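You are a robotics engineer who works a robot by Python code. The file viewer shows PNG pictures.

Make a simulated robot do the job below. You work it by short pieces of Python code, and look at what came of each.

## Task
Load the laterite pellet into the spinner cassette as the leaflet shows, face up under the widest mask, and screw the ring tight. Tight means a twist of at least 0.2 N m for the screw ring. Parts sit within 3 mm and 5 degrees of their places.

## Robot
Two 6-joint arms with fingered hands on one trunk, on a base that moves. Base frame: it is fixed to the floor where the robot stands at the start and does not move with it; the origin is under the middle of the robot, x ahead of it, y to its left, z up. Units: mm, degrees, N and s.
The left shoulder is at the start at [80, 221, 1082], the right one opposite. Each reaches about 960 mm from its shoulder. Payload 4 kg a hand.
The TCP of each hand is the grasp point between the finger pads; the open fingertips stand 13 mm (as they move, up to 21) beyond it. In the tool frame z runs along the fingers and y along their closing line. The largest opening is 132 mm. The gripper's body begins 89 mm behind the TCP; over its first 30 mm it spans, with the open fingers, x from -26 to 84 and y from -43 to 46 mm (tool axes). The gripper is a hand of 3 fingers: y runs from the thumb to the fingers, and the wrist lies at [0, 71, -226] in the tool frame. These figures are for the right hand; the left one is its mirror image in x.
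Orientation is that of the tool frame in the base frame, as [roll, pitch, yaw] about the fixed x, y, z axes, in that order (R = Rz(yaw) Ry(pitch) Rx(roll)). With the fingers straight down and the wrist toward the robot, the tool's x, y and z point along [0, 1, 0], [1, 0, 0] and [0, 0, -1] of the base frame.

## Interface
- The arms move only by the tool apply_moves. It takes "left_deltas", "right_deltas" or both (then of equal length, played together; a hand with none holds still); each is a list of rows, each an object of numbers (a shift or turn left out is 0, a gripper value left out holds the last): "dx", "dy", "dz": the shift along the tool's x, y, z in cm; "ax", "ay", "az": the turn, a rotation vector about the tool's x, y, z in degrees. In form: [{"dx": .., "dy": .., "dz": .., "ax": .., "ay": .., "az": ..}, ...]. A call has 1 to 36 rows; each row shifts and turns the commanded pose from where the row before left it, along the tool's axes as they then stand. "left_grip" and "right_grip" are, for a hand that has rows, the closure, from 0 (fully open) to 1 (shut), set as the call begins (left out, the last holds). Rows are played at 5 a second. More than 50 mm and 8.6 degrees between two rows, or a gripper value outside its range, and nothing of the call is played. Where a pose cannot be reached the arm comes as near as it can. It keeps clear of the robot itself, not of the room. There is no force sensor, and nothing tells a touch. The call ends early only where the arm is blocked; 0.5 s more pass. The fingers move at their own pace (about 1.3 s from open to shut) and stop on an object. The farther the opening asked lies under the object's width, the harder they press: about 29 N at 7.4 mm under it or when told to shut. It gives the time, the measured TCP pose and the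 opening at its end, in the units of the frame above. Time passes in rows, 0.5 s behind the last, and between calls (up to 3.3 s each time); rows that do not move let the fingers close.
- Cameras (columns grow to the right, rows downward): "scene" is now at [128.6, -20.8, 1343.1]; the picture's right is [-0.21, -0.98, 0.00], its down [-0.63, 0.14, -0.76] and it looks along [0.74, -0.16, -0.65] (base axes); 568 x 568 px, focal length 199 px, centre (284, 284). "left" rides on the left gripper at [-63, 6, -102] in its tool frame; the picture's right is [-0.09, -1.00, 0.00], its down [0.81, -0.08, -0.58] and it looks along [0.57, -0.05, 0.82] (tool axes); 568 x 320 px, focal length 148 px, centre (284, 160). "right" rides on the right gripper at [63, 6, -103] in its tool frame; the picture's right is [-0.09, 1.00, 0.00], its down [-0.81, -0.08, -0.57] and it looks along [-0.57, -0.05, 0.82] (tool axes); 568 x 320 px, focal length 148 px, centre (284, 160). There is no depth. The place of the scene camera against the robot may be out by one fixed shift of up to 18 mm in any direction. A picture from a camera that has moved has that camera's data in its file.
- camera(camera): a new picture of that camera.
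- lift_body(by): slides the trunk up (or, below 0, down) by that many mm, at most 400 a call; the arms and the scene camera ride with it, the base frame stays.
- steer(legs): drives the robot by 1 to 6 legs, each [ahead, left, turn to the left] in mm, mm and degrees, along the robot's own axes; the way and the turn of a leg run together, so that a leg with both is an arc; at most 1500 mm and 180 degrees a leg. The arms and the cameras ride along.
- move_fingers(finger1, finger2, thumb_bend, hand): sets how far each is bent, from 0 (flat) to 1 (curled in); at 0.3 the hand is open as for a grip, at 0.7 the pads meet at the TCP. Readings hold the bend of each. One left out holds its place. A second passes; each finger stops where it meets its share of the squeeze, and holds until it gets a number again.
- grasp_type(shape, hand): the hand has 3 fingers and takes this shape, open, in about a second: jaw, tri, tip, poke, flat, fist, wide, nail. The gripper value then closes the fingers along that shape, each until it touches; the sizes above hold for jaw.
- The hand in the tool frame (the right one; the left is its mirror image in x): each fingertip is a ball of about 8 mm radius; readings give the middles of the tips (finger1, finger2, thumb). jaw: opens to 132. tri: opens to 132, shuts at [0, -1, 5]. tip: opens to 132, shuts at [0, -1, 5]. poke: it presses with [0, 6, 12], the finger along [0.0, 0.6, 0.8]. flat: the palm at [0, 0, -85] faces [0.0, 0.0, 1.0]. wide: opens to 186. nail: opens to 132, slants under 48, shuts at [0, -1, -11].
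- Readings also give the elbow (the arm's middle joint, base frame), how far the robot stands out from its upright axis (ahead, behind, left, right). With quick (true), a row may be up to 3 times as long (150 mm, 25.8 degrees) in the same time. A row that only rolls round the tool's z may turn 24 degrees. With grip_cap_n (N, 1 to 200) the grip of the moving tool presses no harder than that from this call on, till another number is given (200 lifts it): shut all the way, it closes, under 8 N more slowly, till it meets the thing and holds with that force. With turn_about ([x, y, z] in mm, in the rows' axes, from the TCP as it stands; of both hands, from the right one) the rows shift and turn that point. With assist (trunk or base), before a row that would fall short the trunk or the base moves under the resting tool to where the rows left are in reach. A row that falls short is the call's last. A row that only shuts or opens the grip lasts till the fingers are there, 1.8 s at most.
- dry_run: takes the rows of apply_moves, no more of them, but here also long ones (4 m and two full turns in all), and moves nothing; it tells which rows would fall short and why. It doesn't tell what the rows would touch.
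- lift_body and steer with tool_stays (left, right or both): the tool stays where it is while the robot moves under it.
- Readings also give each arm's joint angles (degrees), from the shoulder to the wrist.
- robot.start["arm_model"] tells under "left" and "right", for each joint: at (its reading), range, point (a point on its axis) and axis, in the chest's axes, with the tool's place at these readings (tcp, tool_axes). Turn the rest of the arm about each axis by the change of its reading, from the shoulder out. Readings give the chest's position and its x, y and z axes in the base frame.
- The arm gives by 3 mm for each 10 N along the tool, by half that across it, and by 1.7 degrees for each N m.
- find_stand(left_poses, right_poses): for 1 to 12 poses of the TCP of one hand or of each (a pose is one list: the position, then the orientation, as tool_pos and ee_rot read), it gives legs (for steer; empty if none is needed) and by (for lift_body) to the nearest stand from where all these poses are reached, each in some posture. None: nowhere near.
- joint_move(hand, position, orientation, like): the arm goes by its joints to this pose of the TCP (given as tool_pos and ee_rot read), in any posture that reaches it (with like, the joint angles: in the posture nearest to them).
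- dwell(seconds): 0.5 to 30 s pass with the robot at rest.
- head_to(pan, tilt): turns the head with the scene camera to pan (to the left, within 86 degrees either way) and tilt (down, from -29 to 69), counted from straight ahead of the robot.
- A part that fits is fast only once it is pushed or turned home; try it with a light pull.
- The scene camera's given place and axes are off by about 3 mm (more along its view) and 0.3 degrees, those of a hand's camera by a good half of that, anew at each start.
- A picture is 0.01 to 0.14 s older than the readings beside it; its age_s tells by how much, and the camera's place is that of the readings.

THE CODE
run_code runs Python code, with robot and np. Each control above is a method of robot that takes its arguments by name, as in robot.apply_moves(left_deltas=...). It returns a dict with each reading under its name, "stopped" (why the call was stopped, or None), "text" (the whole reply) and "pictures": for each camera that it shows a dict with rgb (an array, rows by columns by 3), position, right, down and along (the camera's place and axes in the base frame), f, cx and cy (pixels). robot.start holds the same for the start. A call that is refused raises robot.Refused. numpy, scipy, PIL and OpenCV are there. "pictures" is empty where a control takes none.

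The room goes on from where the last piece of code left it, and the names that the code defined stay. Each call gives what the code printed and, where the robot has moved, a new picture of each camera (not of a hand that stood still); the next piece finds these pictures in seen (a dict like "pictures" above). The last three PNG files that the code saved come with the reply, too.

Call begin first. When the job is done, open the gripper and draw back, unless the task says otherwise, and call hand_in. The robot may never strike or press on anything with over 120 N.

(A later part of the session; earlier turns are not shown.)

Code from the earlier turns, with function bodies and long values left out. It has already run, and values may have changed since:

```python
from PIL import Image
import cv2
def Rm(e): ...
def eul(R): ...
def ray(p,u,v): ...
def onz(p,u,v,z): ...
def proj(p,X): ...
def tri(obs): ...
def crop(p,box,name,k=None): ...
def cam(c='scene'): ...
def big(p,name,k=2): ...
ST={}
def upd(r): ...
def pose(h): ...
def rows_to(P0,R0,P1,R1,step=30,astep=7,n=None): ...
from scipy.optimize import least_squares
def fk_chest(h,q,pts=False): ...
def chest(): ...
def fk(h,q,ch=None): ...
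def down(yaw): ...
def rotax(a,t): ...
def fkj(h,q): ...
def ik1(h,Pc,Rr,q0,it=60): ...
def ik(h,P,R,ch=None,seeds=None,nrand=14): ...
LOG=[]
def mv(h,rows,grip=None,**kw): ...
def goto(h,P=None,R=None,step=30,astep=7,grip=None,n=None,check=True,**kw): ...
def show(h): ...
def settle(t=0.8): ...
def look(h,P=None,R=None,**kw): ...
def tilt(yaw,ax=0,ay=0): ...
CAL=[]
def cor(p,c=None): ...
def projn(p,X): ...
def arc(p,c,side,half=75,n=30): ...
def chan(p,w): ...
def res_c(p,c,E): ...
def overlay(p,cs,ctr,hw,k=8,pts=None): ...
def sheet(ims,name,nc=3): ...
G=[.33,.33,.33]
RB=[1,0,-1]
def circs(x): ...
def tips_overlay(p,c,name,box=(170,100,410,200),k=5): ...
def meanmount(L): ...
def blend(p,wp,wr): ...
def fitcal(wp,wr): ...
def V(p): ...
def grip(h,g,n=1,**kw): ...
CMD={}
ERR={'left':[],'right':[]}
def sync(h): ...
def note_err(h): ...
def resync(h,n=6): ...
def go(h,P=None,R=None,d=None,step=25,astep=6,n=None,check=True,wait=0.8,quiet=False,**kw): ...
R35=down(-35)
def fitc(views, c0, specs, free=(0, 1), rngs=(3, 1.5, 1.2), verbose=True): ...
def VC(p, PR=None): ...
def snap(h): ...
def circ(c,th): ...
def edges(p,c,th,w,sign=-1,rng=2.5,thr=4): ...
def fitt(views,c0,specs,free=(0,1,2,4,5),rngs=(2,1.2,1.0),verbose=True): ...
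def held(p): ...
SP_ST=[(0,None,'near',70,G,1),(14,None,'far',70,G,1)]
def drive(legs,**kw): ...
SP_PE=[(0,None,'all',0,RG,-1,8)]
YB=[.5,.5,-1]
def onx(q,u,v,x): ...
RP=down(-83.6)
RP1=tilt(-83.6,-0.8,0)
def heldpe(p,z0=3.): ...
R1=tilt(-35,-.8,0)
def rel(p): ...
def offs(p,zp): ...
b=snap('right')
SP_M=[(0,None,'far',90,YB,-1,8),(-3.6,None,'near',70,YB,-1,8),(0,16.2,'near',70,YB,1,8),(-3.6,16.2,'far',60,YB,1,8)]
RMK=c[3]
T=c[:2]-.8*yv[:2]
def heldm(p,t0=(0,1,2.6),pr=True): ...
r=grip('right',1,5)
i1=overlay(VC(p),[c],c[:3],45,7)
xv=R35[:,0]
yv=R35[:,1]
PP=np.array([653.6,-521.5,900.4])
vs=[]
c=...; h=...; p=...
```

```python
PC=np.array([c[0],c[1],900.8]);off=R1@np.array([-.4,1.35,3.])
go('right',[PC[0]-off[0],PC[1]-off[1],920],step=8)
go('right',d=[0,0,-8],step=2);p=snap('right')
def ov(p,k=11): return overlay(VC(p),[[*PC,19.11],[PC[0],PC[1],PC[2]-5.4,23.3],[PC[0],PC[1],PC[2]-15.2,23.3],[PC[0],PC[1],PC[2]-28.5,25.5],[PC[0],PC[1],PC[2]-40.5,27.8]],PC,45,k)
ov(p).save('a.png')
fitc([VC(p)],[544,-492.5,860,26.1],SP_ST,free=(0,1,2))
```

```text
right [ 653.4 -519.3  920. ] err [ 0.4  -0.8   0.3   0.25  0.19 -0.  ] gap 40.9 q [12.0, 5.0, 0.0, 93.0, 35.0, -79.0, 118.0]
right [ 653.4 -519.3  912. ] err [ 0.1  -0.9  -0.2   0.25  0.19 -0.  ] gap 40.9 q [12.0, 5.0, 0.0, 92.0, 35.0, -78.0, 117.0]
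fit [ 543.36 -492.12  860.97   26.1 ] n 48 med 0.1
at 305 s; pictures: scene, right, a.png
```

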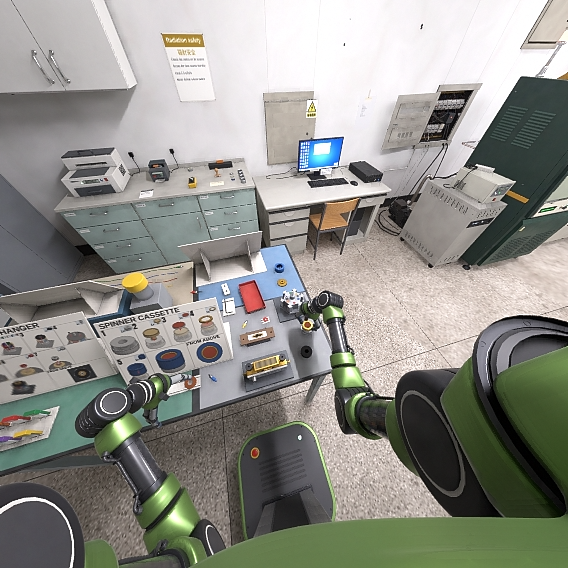

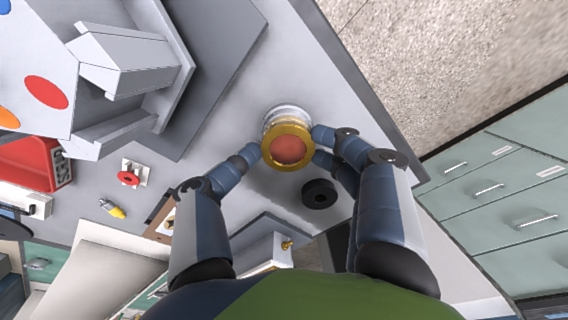

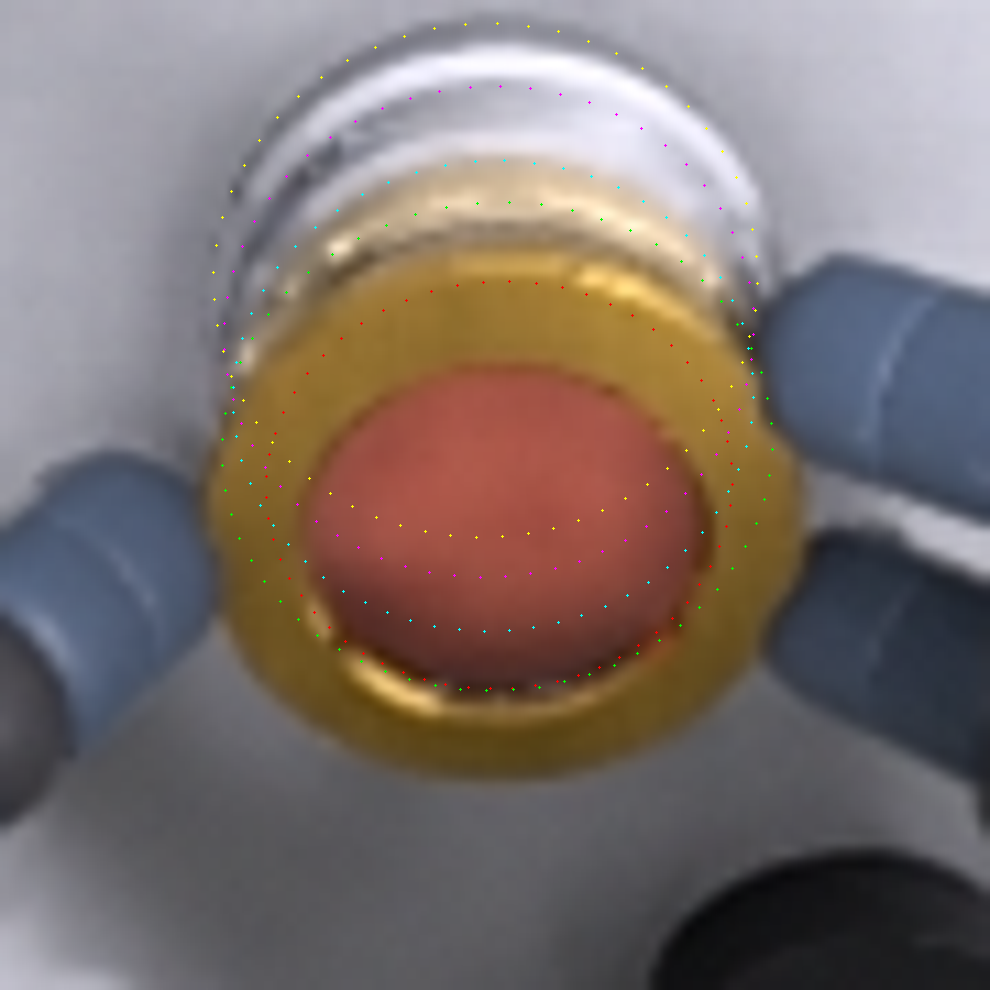

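```python
for z in(909.5,908,907,906):
    go('right',[*CMD['right'][0][:2],z],step=1.5,quiet=True);p=snap('right')
    st=fitc([VC(p)],[544,-492.5,860,26.1],SP_ST,free=(0,1,2),verbose=False)
    b=fitt([VC(p)],[PC[0],PC[1],PC[2]-5.4,23.3],[(-9.8,None,'near',60,RB,-1)],free=(0,1),rngs=(2,1.5,1),verbose=False)
    m=fitt([VC(p)],[*(p['cmd'][0]+off),RMK],[(0,None,'far',60,YB,-1,8),(0,16.2,'near',70,[0,1,0],1,8)],free=(0,1,2),rngs=(2,1.5,1),verbose=False)
    print(z,'stand',st.round(2),'plunger',b[:2].round(2),'mask',m[:3].round(2))
ov(p).save('a.png')
```

```text
909.5 stand [ 542.51 -491.01  860.47   26.1 ] plunger [ 651.19 -519.66] mask [ 652.59 -520.44  906.54]
908 stand [ 542.43 -491.12  860.72   26.1 ] plunger [ 651.18 -519.82] mask [ 652.81 -520.58  905.34]
907 stand [ 542.78 -490.4   860.6    26.1 ] plunger [ 651.37 -519.29] mask [ 652.93 -520.64  904.56]
906 stand [ 542.73 -490.46  860.35   26.1 ] plunger [ 651.58 -519.24] mask [ 653.   -520.76  903.69]
at 310 s; pictures: scene, right, a.png
```

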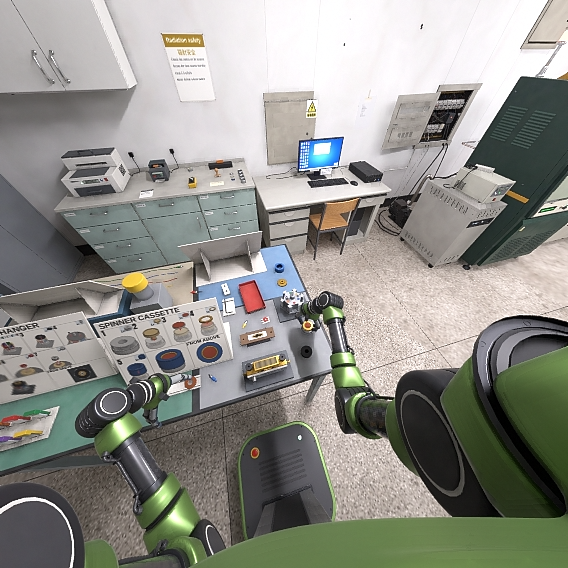

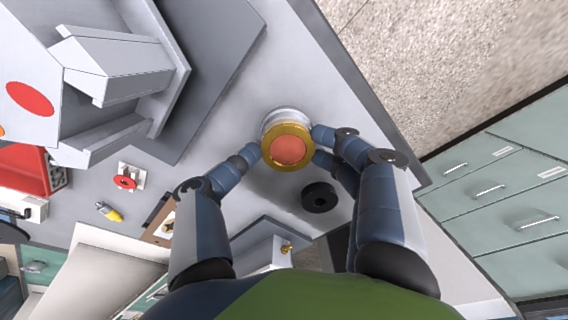

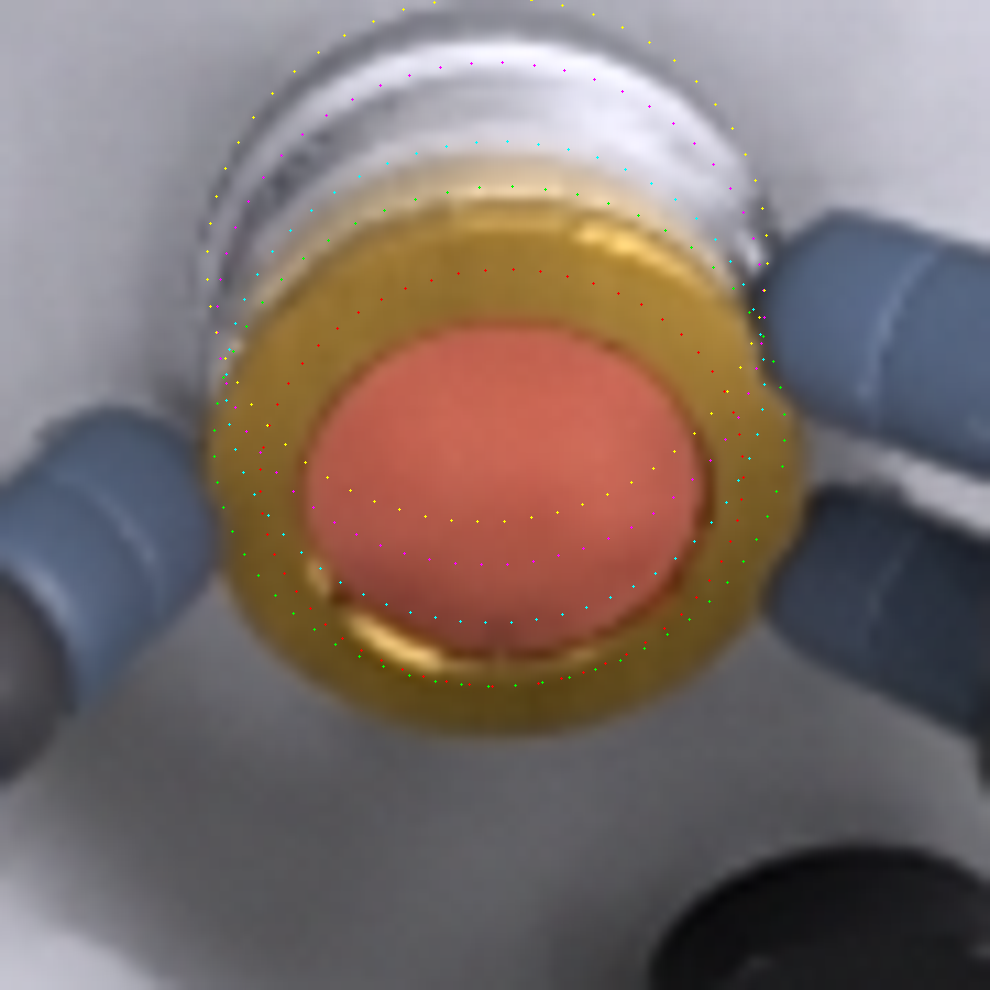

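```python
def chk(p):
    st=fitc([VC(p)],[543,-491,860.5,26.1],SP_ST,free=(0,1,2),verbose=False)
    b=fitt([VC(p)],[PC[0]-.5,PC[1]+.5,PC[2]-5.4,23.3],[(-9.8,None,'near',60,RB,-1)],free=(0,1),rngs=(2,1.5,1),verbose=False)
    bb=fitt([VC(p)],[PC[0]-.5,PC[1]+.5,PC[2]-28.5,25.5],[(0,None,'near',60,G,1,3)],free=(0,1),rngs=(1.5,1.2,1),verbose=False)
    mm=p['cmd'][0]+off
    m=fitt([VC(p)],[*mm,RMK],[(0,None,'far',60,YB,-1,8),(0,16.2,'near',70,[0,1,0],1,8)],free=(0,1,2),rngs=(2,1.5,1),verbose=False)
    print(p['cmd'][0][2],'stand',st[:3].round(2),'plunger',b[:2].round(2),'base',bb[:2].round(2),'mask',m[:3].round(2),'nominal',mm.round(2));return b[:2]-mm[:2]
go('right',d=[0,0,3],step=2,wait=0)
go('right',d=[-.9,.7,0],step=2,quiet=True);d=chk(snap('right'))
for dz in(-1.5,-1.5,-1.2,-1):
    go('right',d=[0,0,dz],step=1.5,quiet=True);p=snap('right');d=chk(p)
```

```text
909.0 stand [ 542.52 -491.11  860.37] plunger [ 651.28 -519.97] base [ 651.74 -520.63] mask [ 651.71 -519.72  906.03] nominal [ 651.37 -519.51  906.02]
907.5 stand [ 542.7  -491.32  860.39] plunger [ 651.35 -520.11] base [ 651.69 -520.83] mask [ 651.09 -519.33  903.1 ] nominal [ 651.37 -519.51  904.52]
906.0 stand [ 542.87 -490.82  860.41] plunger [ 651.39 -519.55] base [ 651.95 -520.16] mask [ 651.99 -520.    903.43] nominal [ 651.37 -519.51  903.02]
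904.8 stand [ 542.85 -490.91  859.87] plunger [ 651.61 -519.69] base [ 652.05 -520.49] mask [ 652.25 -520.19  902.83] nominal [ 651.37 -519.51  901.82]
903.8 stand [ 543.02 -491.09  859.58] plunger [ 651.72 -519.98] base [ 652.17 -520.64] mask [ 652.26 -520.26  902.34] nominal [ 651.37 -519.51  900.82]
at 317 s; pictures: scene
```

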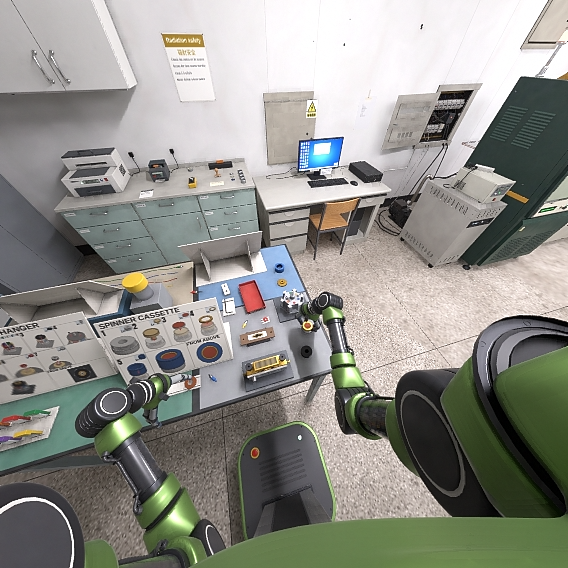

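```python
go('right',d=[0,0,1.4],step=1.5,quiet=True)
grip('right',1,3,grip_cap_n=2);grip('right',.5,5)
go('right',d=[0,0,25],step=8);q1=snap('right')
go('right',[*(PC[:2]-60*xv[:2]),935],R35);q0=snap('right')
grip('right',.2,3)
go('right',[640,-545,945],R35,wait=0)
go('right',[610,-580,925],tilt(-35,0,-28));q2=snap('right')
go('right',[615,-600,905],tilt(-55,0,-35));q3=snap('right')
def side(q,ctr,z1=915,z0=845,hw=35):
    v=V(q);n=np.r_[(v['position']-ctr[:3])[:2],0];n/=np.linalg.norm(n);t=np.cross([0,0,1],n)
    a,zz=np.meshgrid(np.arange(-hw,hw,.1),np.arange(z1,z0,-.1));X=np.r_[ctr[:2],0]+a[...,None]*t+zz[...,None]*np.array([0,0,1.])
    U=projn(v,X)-.5;return Image.fromarray(cv2.remap(v['rgb'],U[...,0].astype('f4'),U[...,1].astype('f4'),cv2.INTER_CUBIC))
sheet([overlay(V(q1),[],PP,35,10),overlay(V(q0),[],PP,44,8).resize((700,700)),side(q2,PP),side(q3,PP)],'a.png',2)
```

```text
right [ 652.5 -518.6  930.2] err [ 0.5  -2.    0.4   0.25  0.19 -0.  ] gap 64.9 q [12.0, 5.0, 0.0, 95.0, 34.0, -80.0, 119.0]
right [ 603.1 -485.8  935. ] err [ 2.27 -0.1   0.1  -0.02  0.14 -0.1 ] gap 64.9 q [7.0, -3.0, 0.0, 104.0, 33.0, -79.0, 123.0]
right [ 610. -580.  925.] err [ 0.4   0.4  -0.4   0.01 -0.13 -0.15] gap 106.1 q [26.0, 16.0, 0.0, 75.0, 46.0, -101.0, 120.0]
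right [ 615. -600.  905.] err [ 0.8  -1.3  -0.9   0.13 -0.01 -0.06] gap 106.2 q [32.0, 16.0, 0.0, 68.0, 51.0, -91.0, 129.0]
at 333 s; pictures: scene, right, a.png
```

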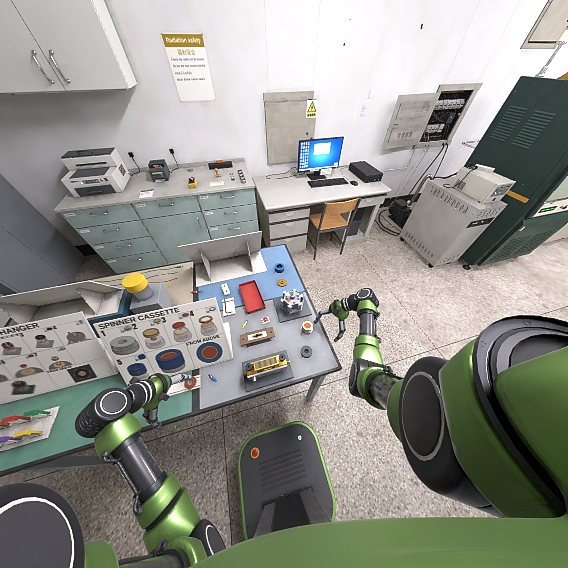

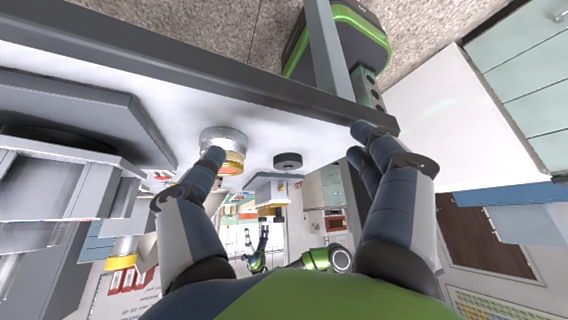

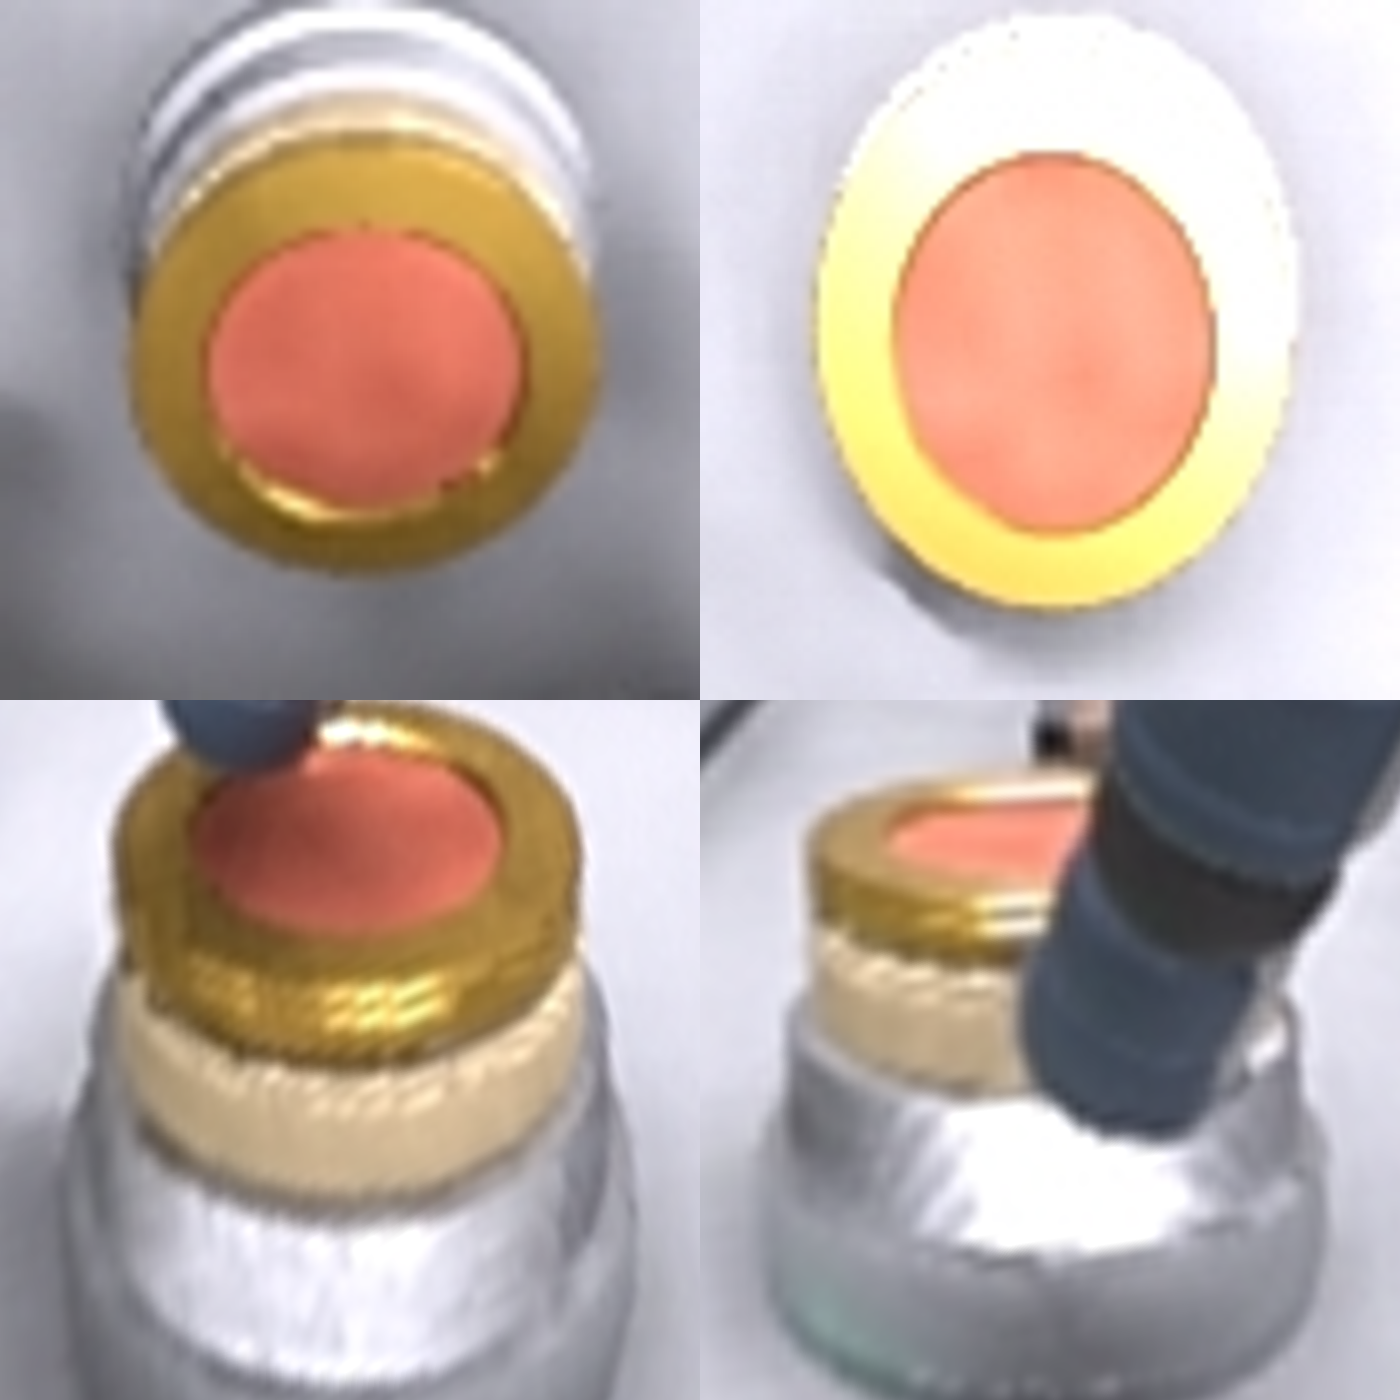

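```python
go('right',[600,-620,960],tilt(-55,0,-25),wait=0)
go('right',[530,-600,1010],down(-55))
r=upd(robot.lift_body(by=50));print(r['stopped'],r['chest position'])
drive([[0,-800,0]])
upd(robot.head_to(pan=0,tilt=45))
s=cam();big(s,'a.png')
```

```text
right [ 530. -600. 1010.] err [ 1.4  -0.7  -2.    0.05  0.28 -0.2 ] gap 106.2 q [28.0, -11.0, 0.0, 125.0, 33.0, -90.0, 129.0]
None [104.2, -316.5, 1557.1]
None [170.1, -1117.8, 5.1]
at 345 s; pictures: scene, right, left, a.png
```

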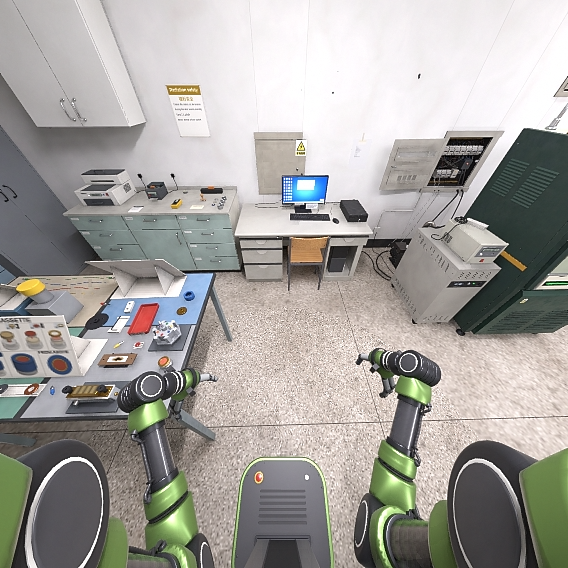

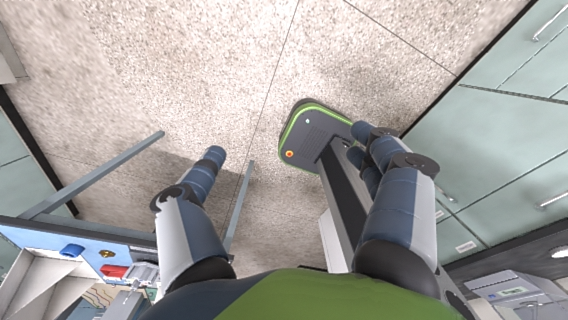

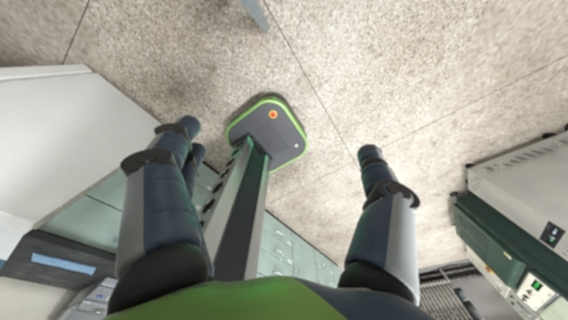

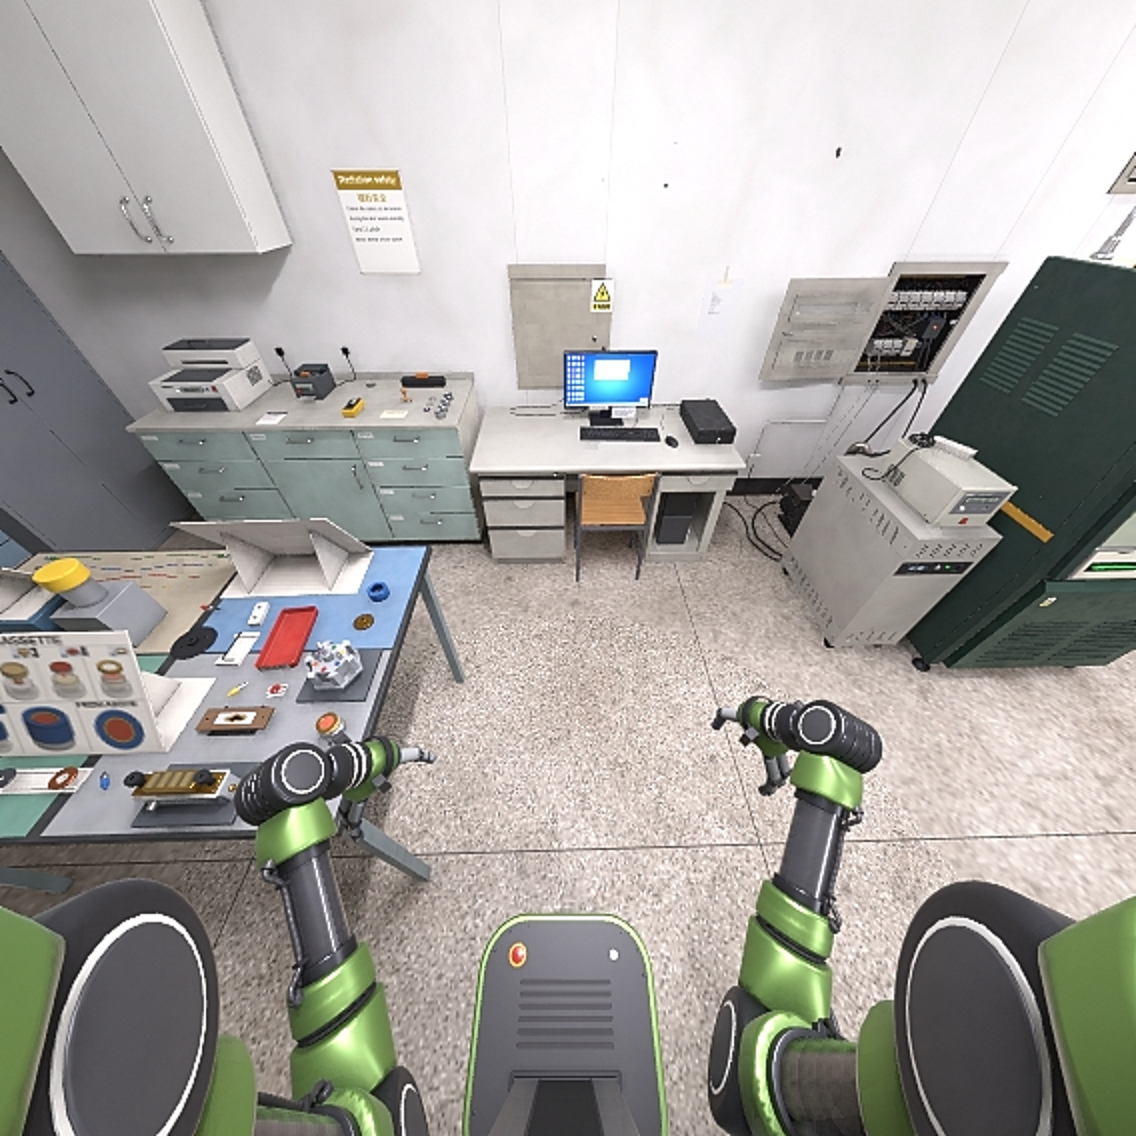

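```python
drive([[0,0,91.1],[-50,0,0],[0,-720,0]]);show('right');show('left')
upd(robot.head_to(pan=0,tilt=52))
s=cam();crop(s,(140,150,430,400),'a.png',4)
```

```text
None [891.4, -1091.4, 96.1]
right [1168.9, -660.3, 1058.7] [179.8, 0.1, 35.9] gap 106.2 [27.7, -11.3, 0.0, 124.8, 32.8, -89.6, 129.5] t 354.2
left [567.3, -787.6, 1059.4] [-179.9, -0.1, -34.2] gap 128.2 [29.7, -21.0, 0.0, 132.8, 37.4, -94.5, 119.0] t 354.2
at 355 s; pictures: scene, right, left, a.png
```

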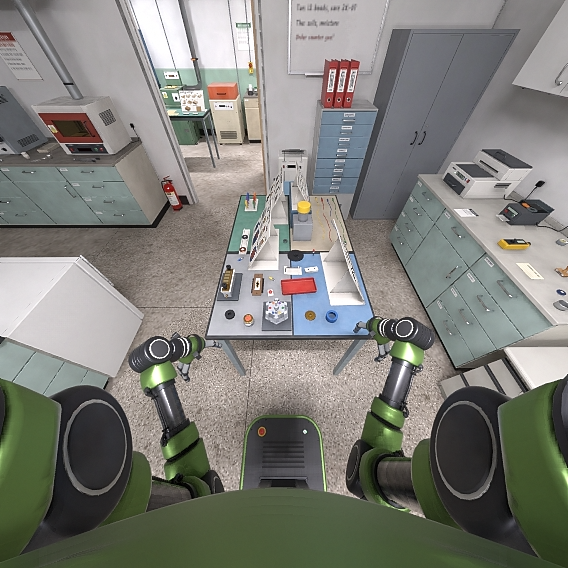

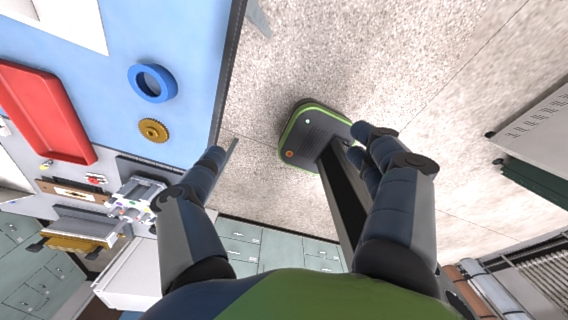

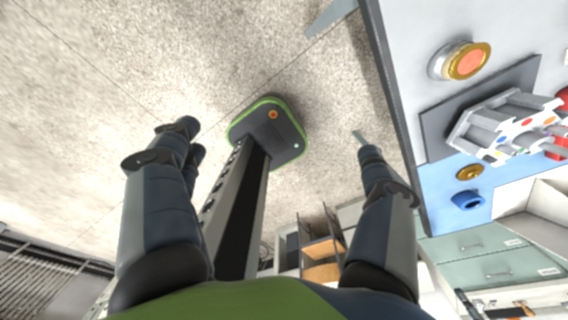

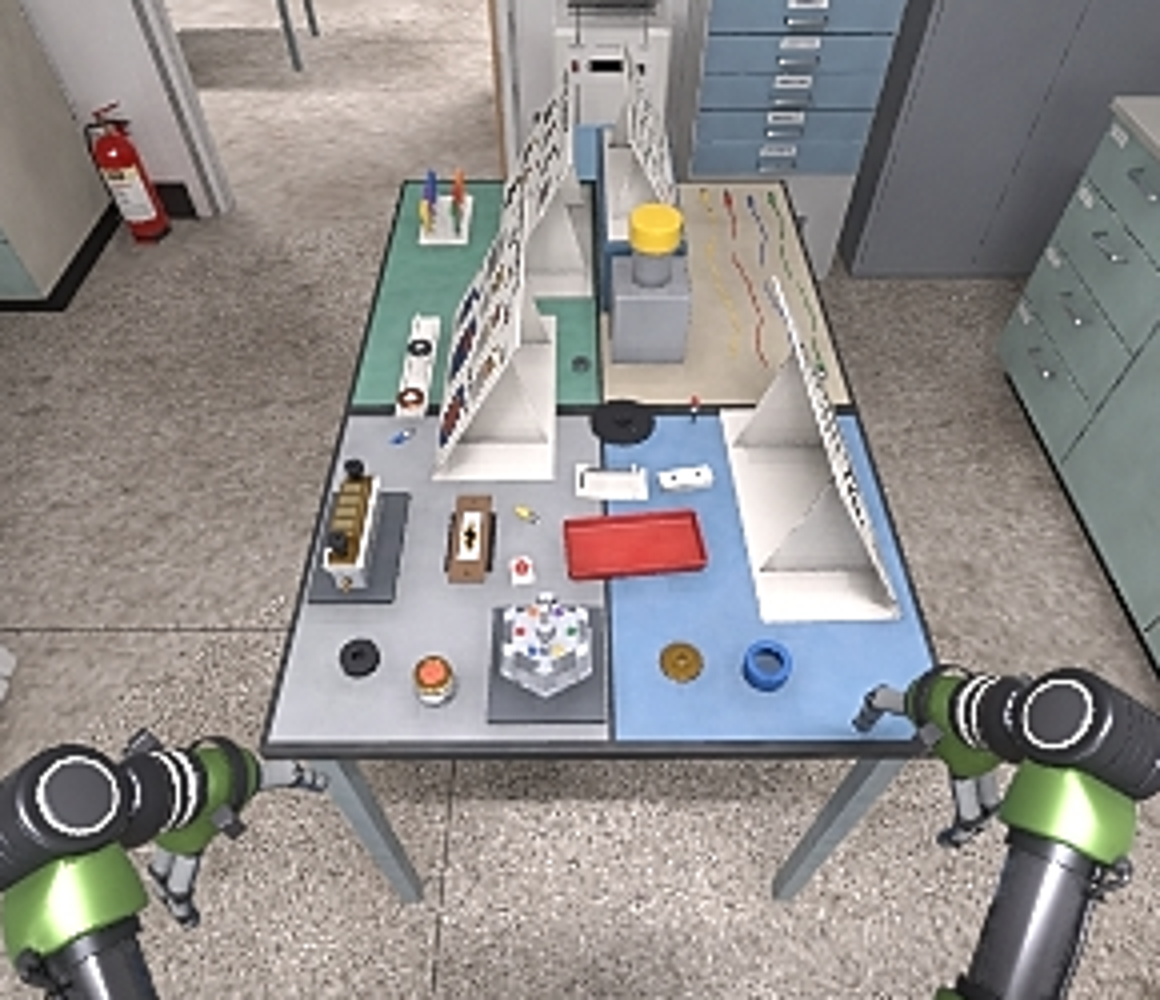

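```python
O=np.array([441,-616,0.]);HD=96.2;uu=np.array([np.cos(np.radians(6.2)),np.sin(np.radians(6.2)),0]);vv=np.array([-uu[1],uu[0],0])
def W(u,v,z): return O+u*uu+v*vv+np.array([0,0,z])
def UV(X): X=np.array(X);return np.array([(X-O)@uu,(X-O)@vv,X[2]]).round(1)
s1=s
drive([[110,0,0]])
r=upd(robot.lift_body(by=-50));settle();sync('right');sync('left')
s2=cam()
grip('right',.15,3)
go('right',W(690,20,980),down(HD-65));a=snap('right')
big(a,'a.png');crop(s2,(140,100,430,350),'b.png',4)
```

```text
None [876.9, -982.4, 96.4]
right [1124.8 -521.6  980. ] err [-1.2  -0.5   0.4   0.2   0.24 -0.  ] gap 112.6 q [19.0, -11.0, 0.0, 119.0, 28.0, -79.0, 137.0]
at 363 s; pictures: scene, right, left, a.png, b.png
```

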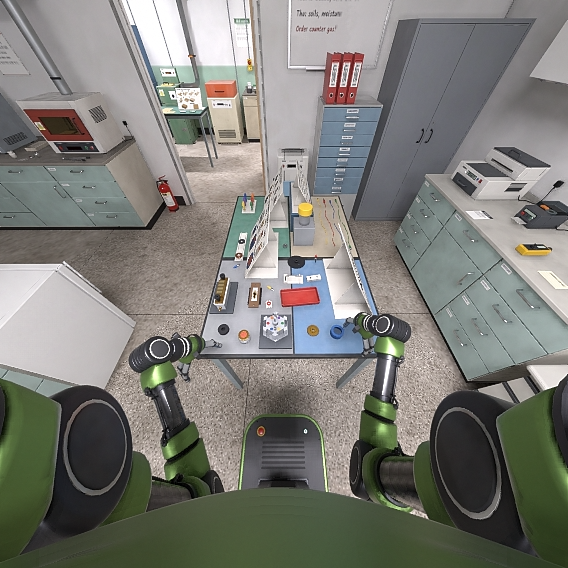

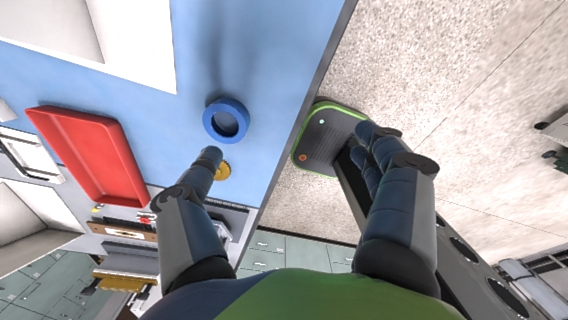

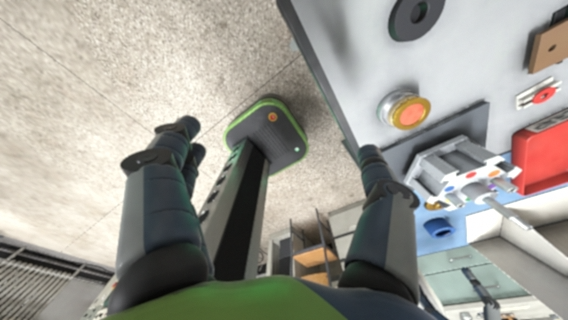

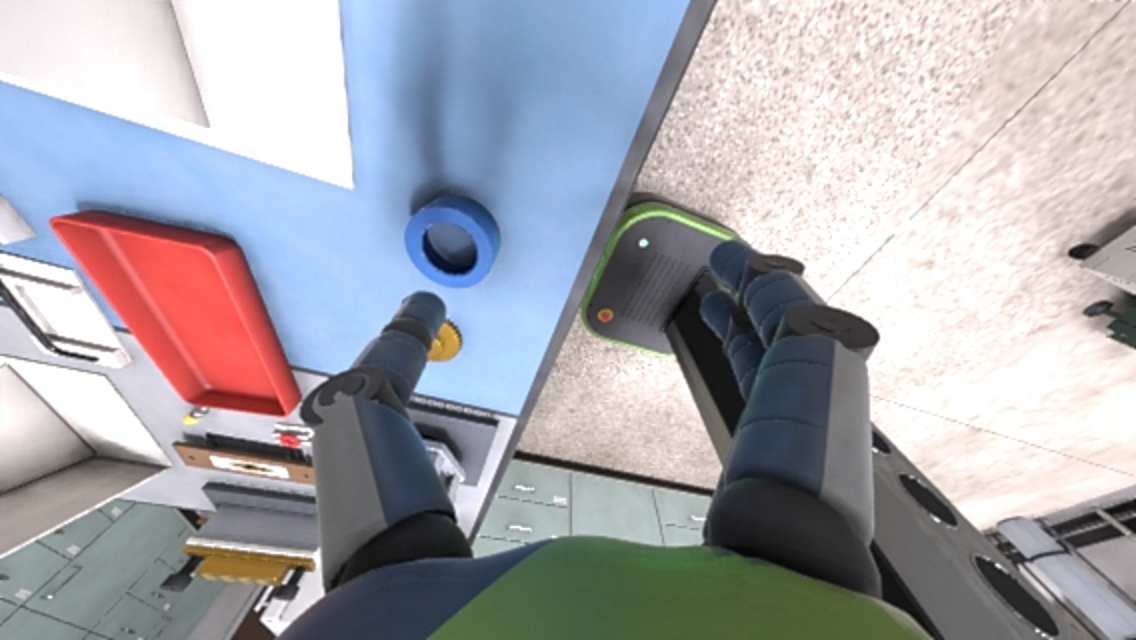

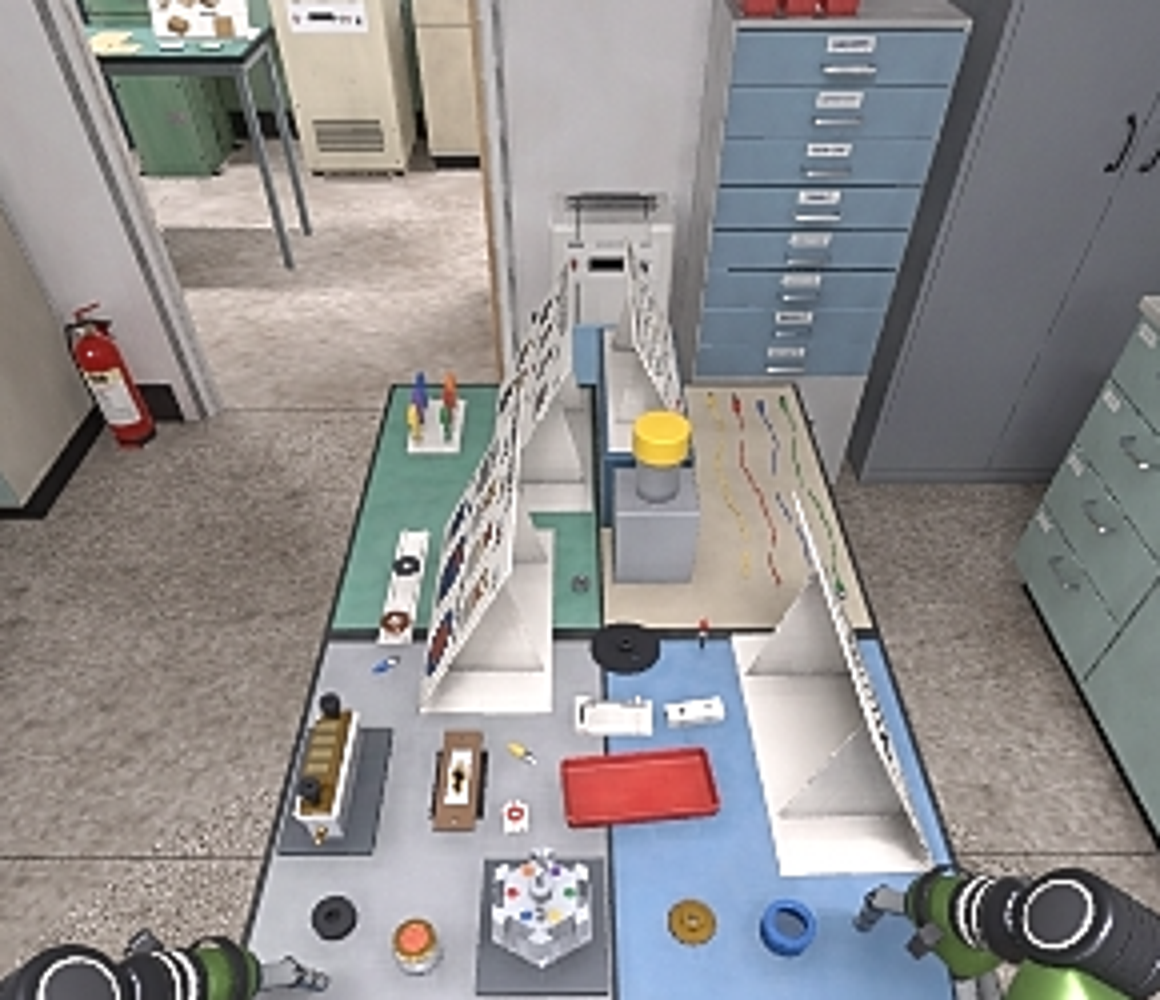

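```python
print('leaflet base corner',UV(onz(V(a),353/2,188/2,862)),'ring',UV(onz(V(a),449/2,249/2,890)))
GV=[a]
go('right',W(660,60,945),down(HD-70));GV.append(snap('right'))
go('right',W(690,45,925),tilt(HD-55,0,-28));GV.append(snap('right'))
go('right',W(625,65,935),down(HD-70));GV.append(snap('right'))
RG0=onz(V(a),449/2,249/2,890)
sheet([overlay(V(p),[],RG0-[0,0,10],50,6) for p in GV],'a.png',2)
```

```text
leaflet base corner [659.2 170.4 862. ] ring [650.7  94.2 890. ]
right [1090.7 -485.1  945. ] err [ 2.54  0.07 -0.2  -0.13  0.05  0.  ] gap 112.6 q [11.0, -7.0, 0.0, 110.0, 21.0, -69.0, 147.0]
right [1122.1 -496.7  925. ] err [-0.2  -0.66 -0.4  -0.13  0.28 -0.25] gap 112.7 q [28.0, 7.0, 0.0, 86.0, 48.0, -94.0, 131.0]
right [1055.3 -483.9  935. ] err [-2.42 -0.22 -1.1  -0.49  0.32  0.  ] gap 112.7 q [5.0, -7.0, 0.0, 108.0, 18.0, -65.0, 152.0]
at 371 s; pictures: scene, right, a.png
```

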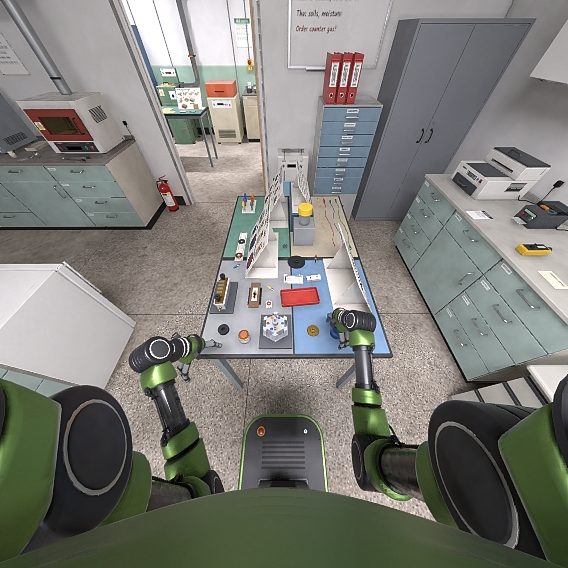

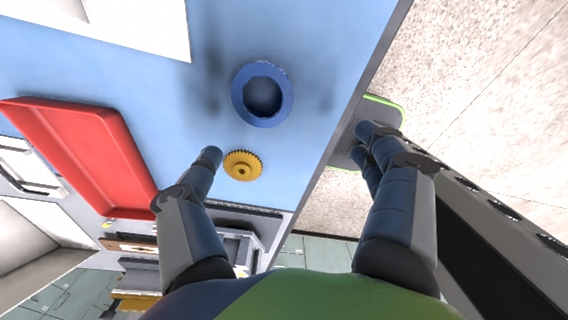

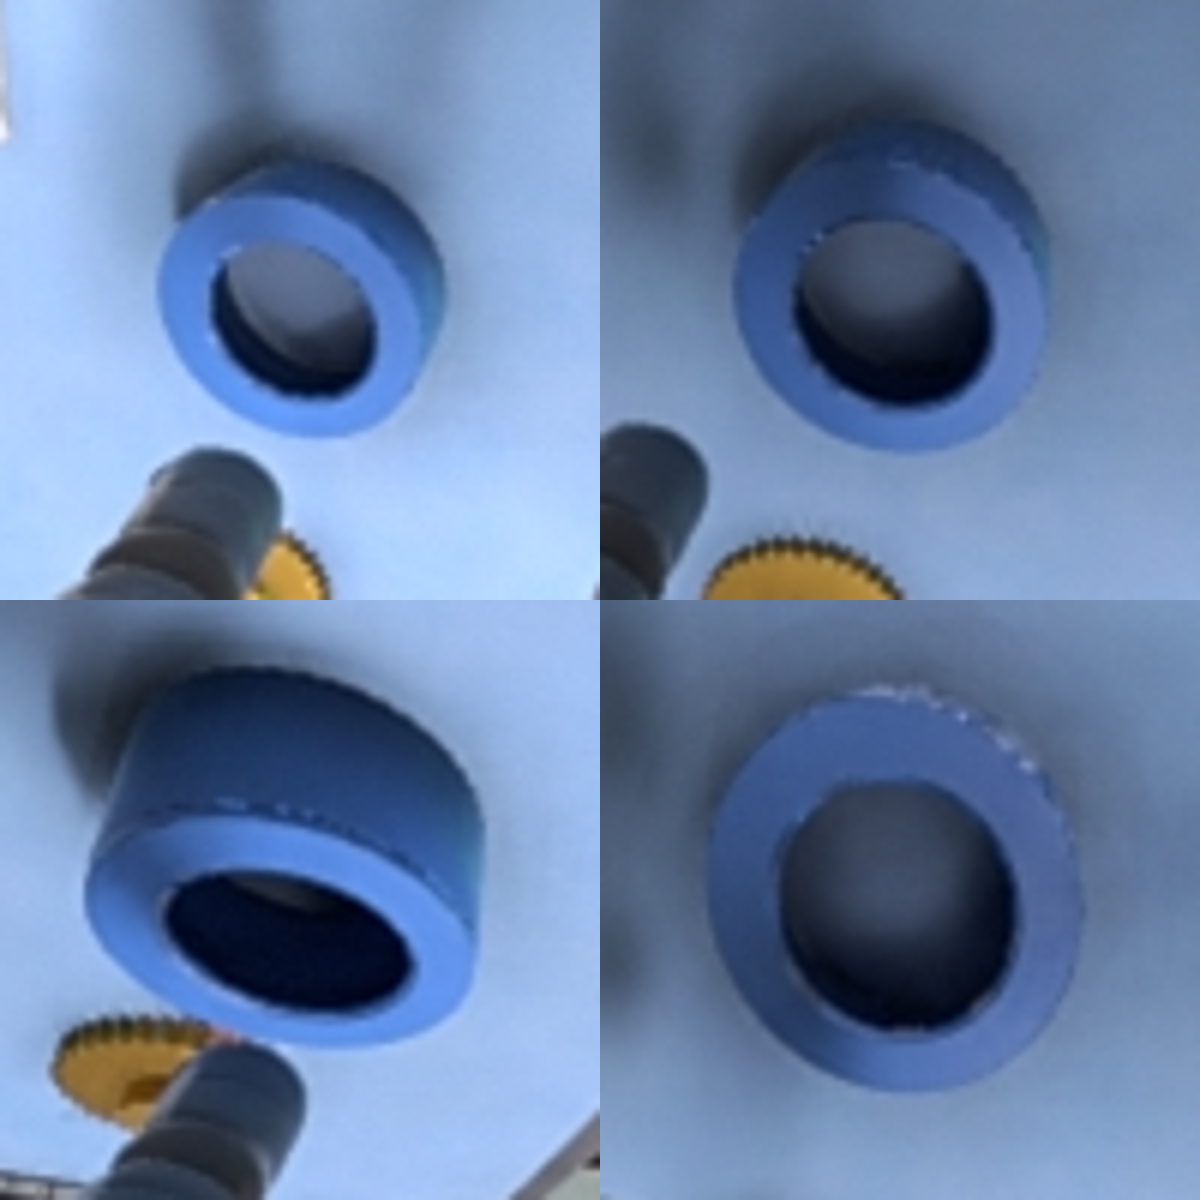

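```python
X,e=tri([(V(GV[0]),449/2,249/2)]+[(V(p),*(projn(V(p),(RG0-[0,0,10])[None])[0].astype(int)-50+np.array(q)/6)) for p,q in((GV[1],(293,313)),(GV[2],(288,340)),(GV[3],(296,303)))]);print(X,e)
BL=[0,0,1];RED=[1,0,0]
x=np.r_[X,30,19,X[2]-860]
for rg_ in(3,2,1.5):
    OB=[]
    def cs(x): return [[*x[:3],x[3]],[*x[:3],x[4]],[x[0],x[1],x[2]-x[5],x[3]]]
    for i,p in enumerate(GV):
        v=V(p);c=cs(x)
        OB+=[(v,0,edges(v,c[0],arc(v,c[0],'far',80),RED,1,rg_,5)),(v,1,edges(v,c[1],arc(v,c[1],'all'),BL,1,rg_,8))]
        if i<3:OB+=[(v,2,edges(v,c[2],arc(v,c[2],'near',60),RED,1,rg_,5))]
    o=least_squares(lambda x:np.concatenate([res_c(v,cs(x)[k],E) for v,k,E in OB]),x,loss='soft_l1',f_scale=.3);x=o.x;print(x.round(2),np.median(np.abs(o.fun)))
XR=x.copy()
sheet([overlay(V(p),cs(x),RG0-[0,0,10],50,6) for p in GV],'a.png',2)
```

```text
[1078.66705176 -451.26773023  888.79610126] [array([-0.1, -1.2]), array([-0.4,  0.4]), array([1.2, 0.4]), array([-0.4,  0.9])]
[1078.06 -452.11  889.56   29.99   18.87   28.84] 0.36809047122360866
[1077.98 -452.13  889.51   29.93   18.91   28.87] 0.3417092606428972
[1077.97 -452.13  889.52   29.92   18.89   28.91] 0.30816027452265304
at 371 s; pictures: a.png
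```

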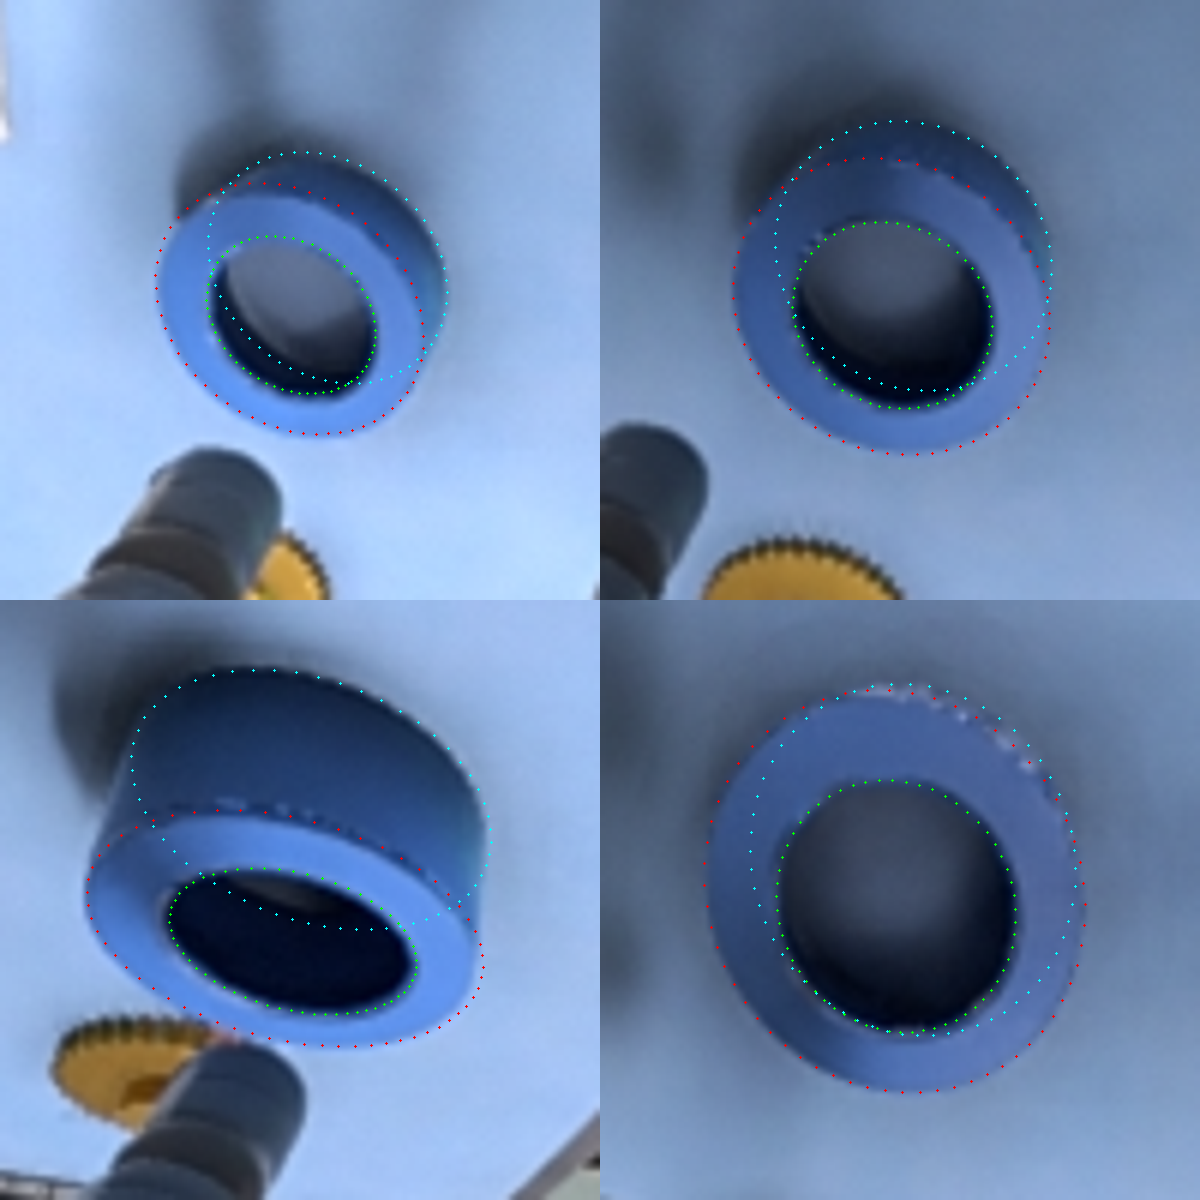

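```python
for i,p in enumerate(LOG):
    if i in(0,8,9,13) or p is q0 or p is q1 or p is q3: print(i,p['P'])
ims=[Image.fromarray(p['rgb']).crop((0,0,284,260)).resize((852,780),Image.BICUBIC) for p in(LOG[0],CAL[4],q1,q3)]
sheet(ims,'a.png',2)
```

```text
0 [ 589.7 -519.8  974.6]
8 [ 579.3 -523.5  924.7]
9 [ 560.9 -504.9  929.2]
13 [ 599.3 -511.4  915. ]
100 [ 653.  -520.6  930.6]
101 [ 605.4 -485.9  935.1]
103 [ 615.8 -601.3  904.1]
at 371 s; pictures: a.png
```

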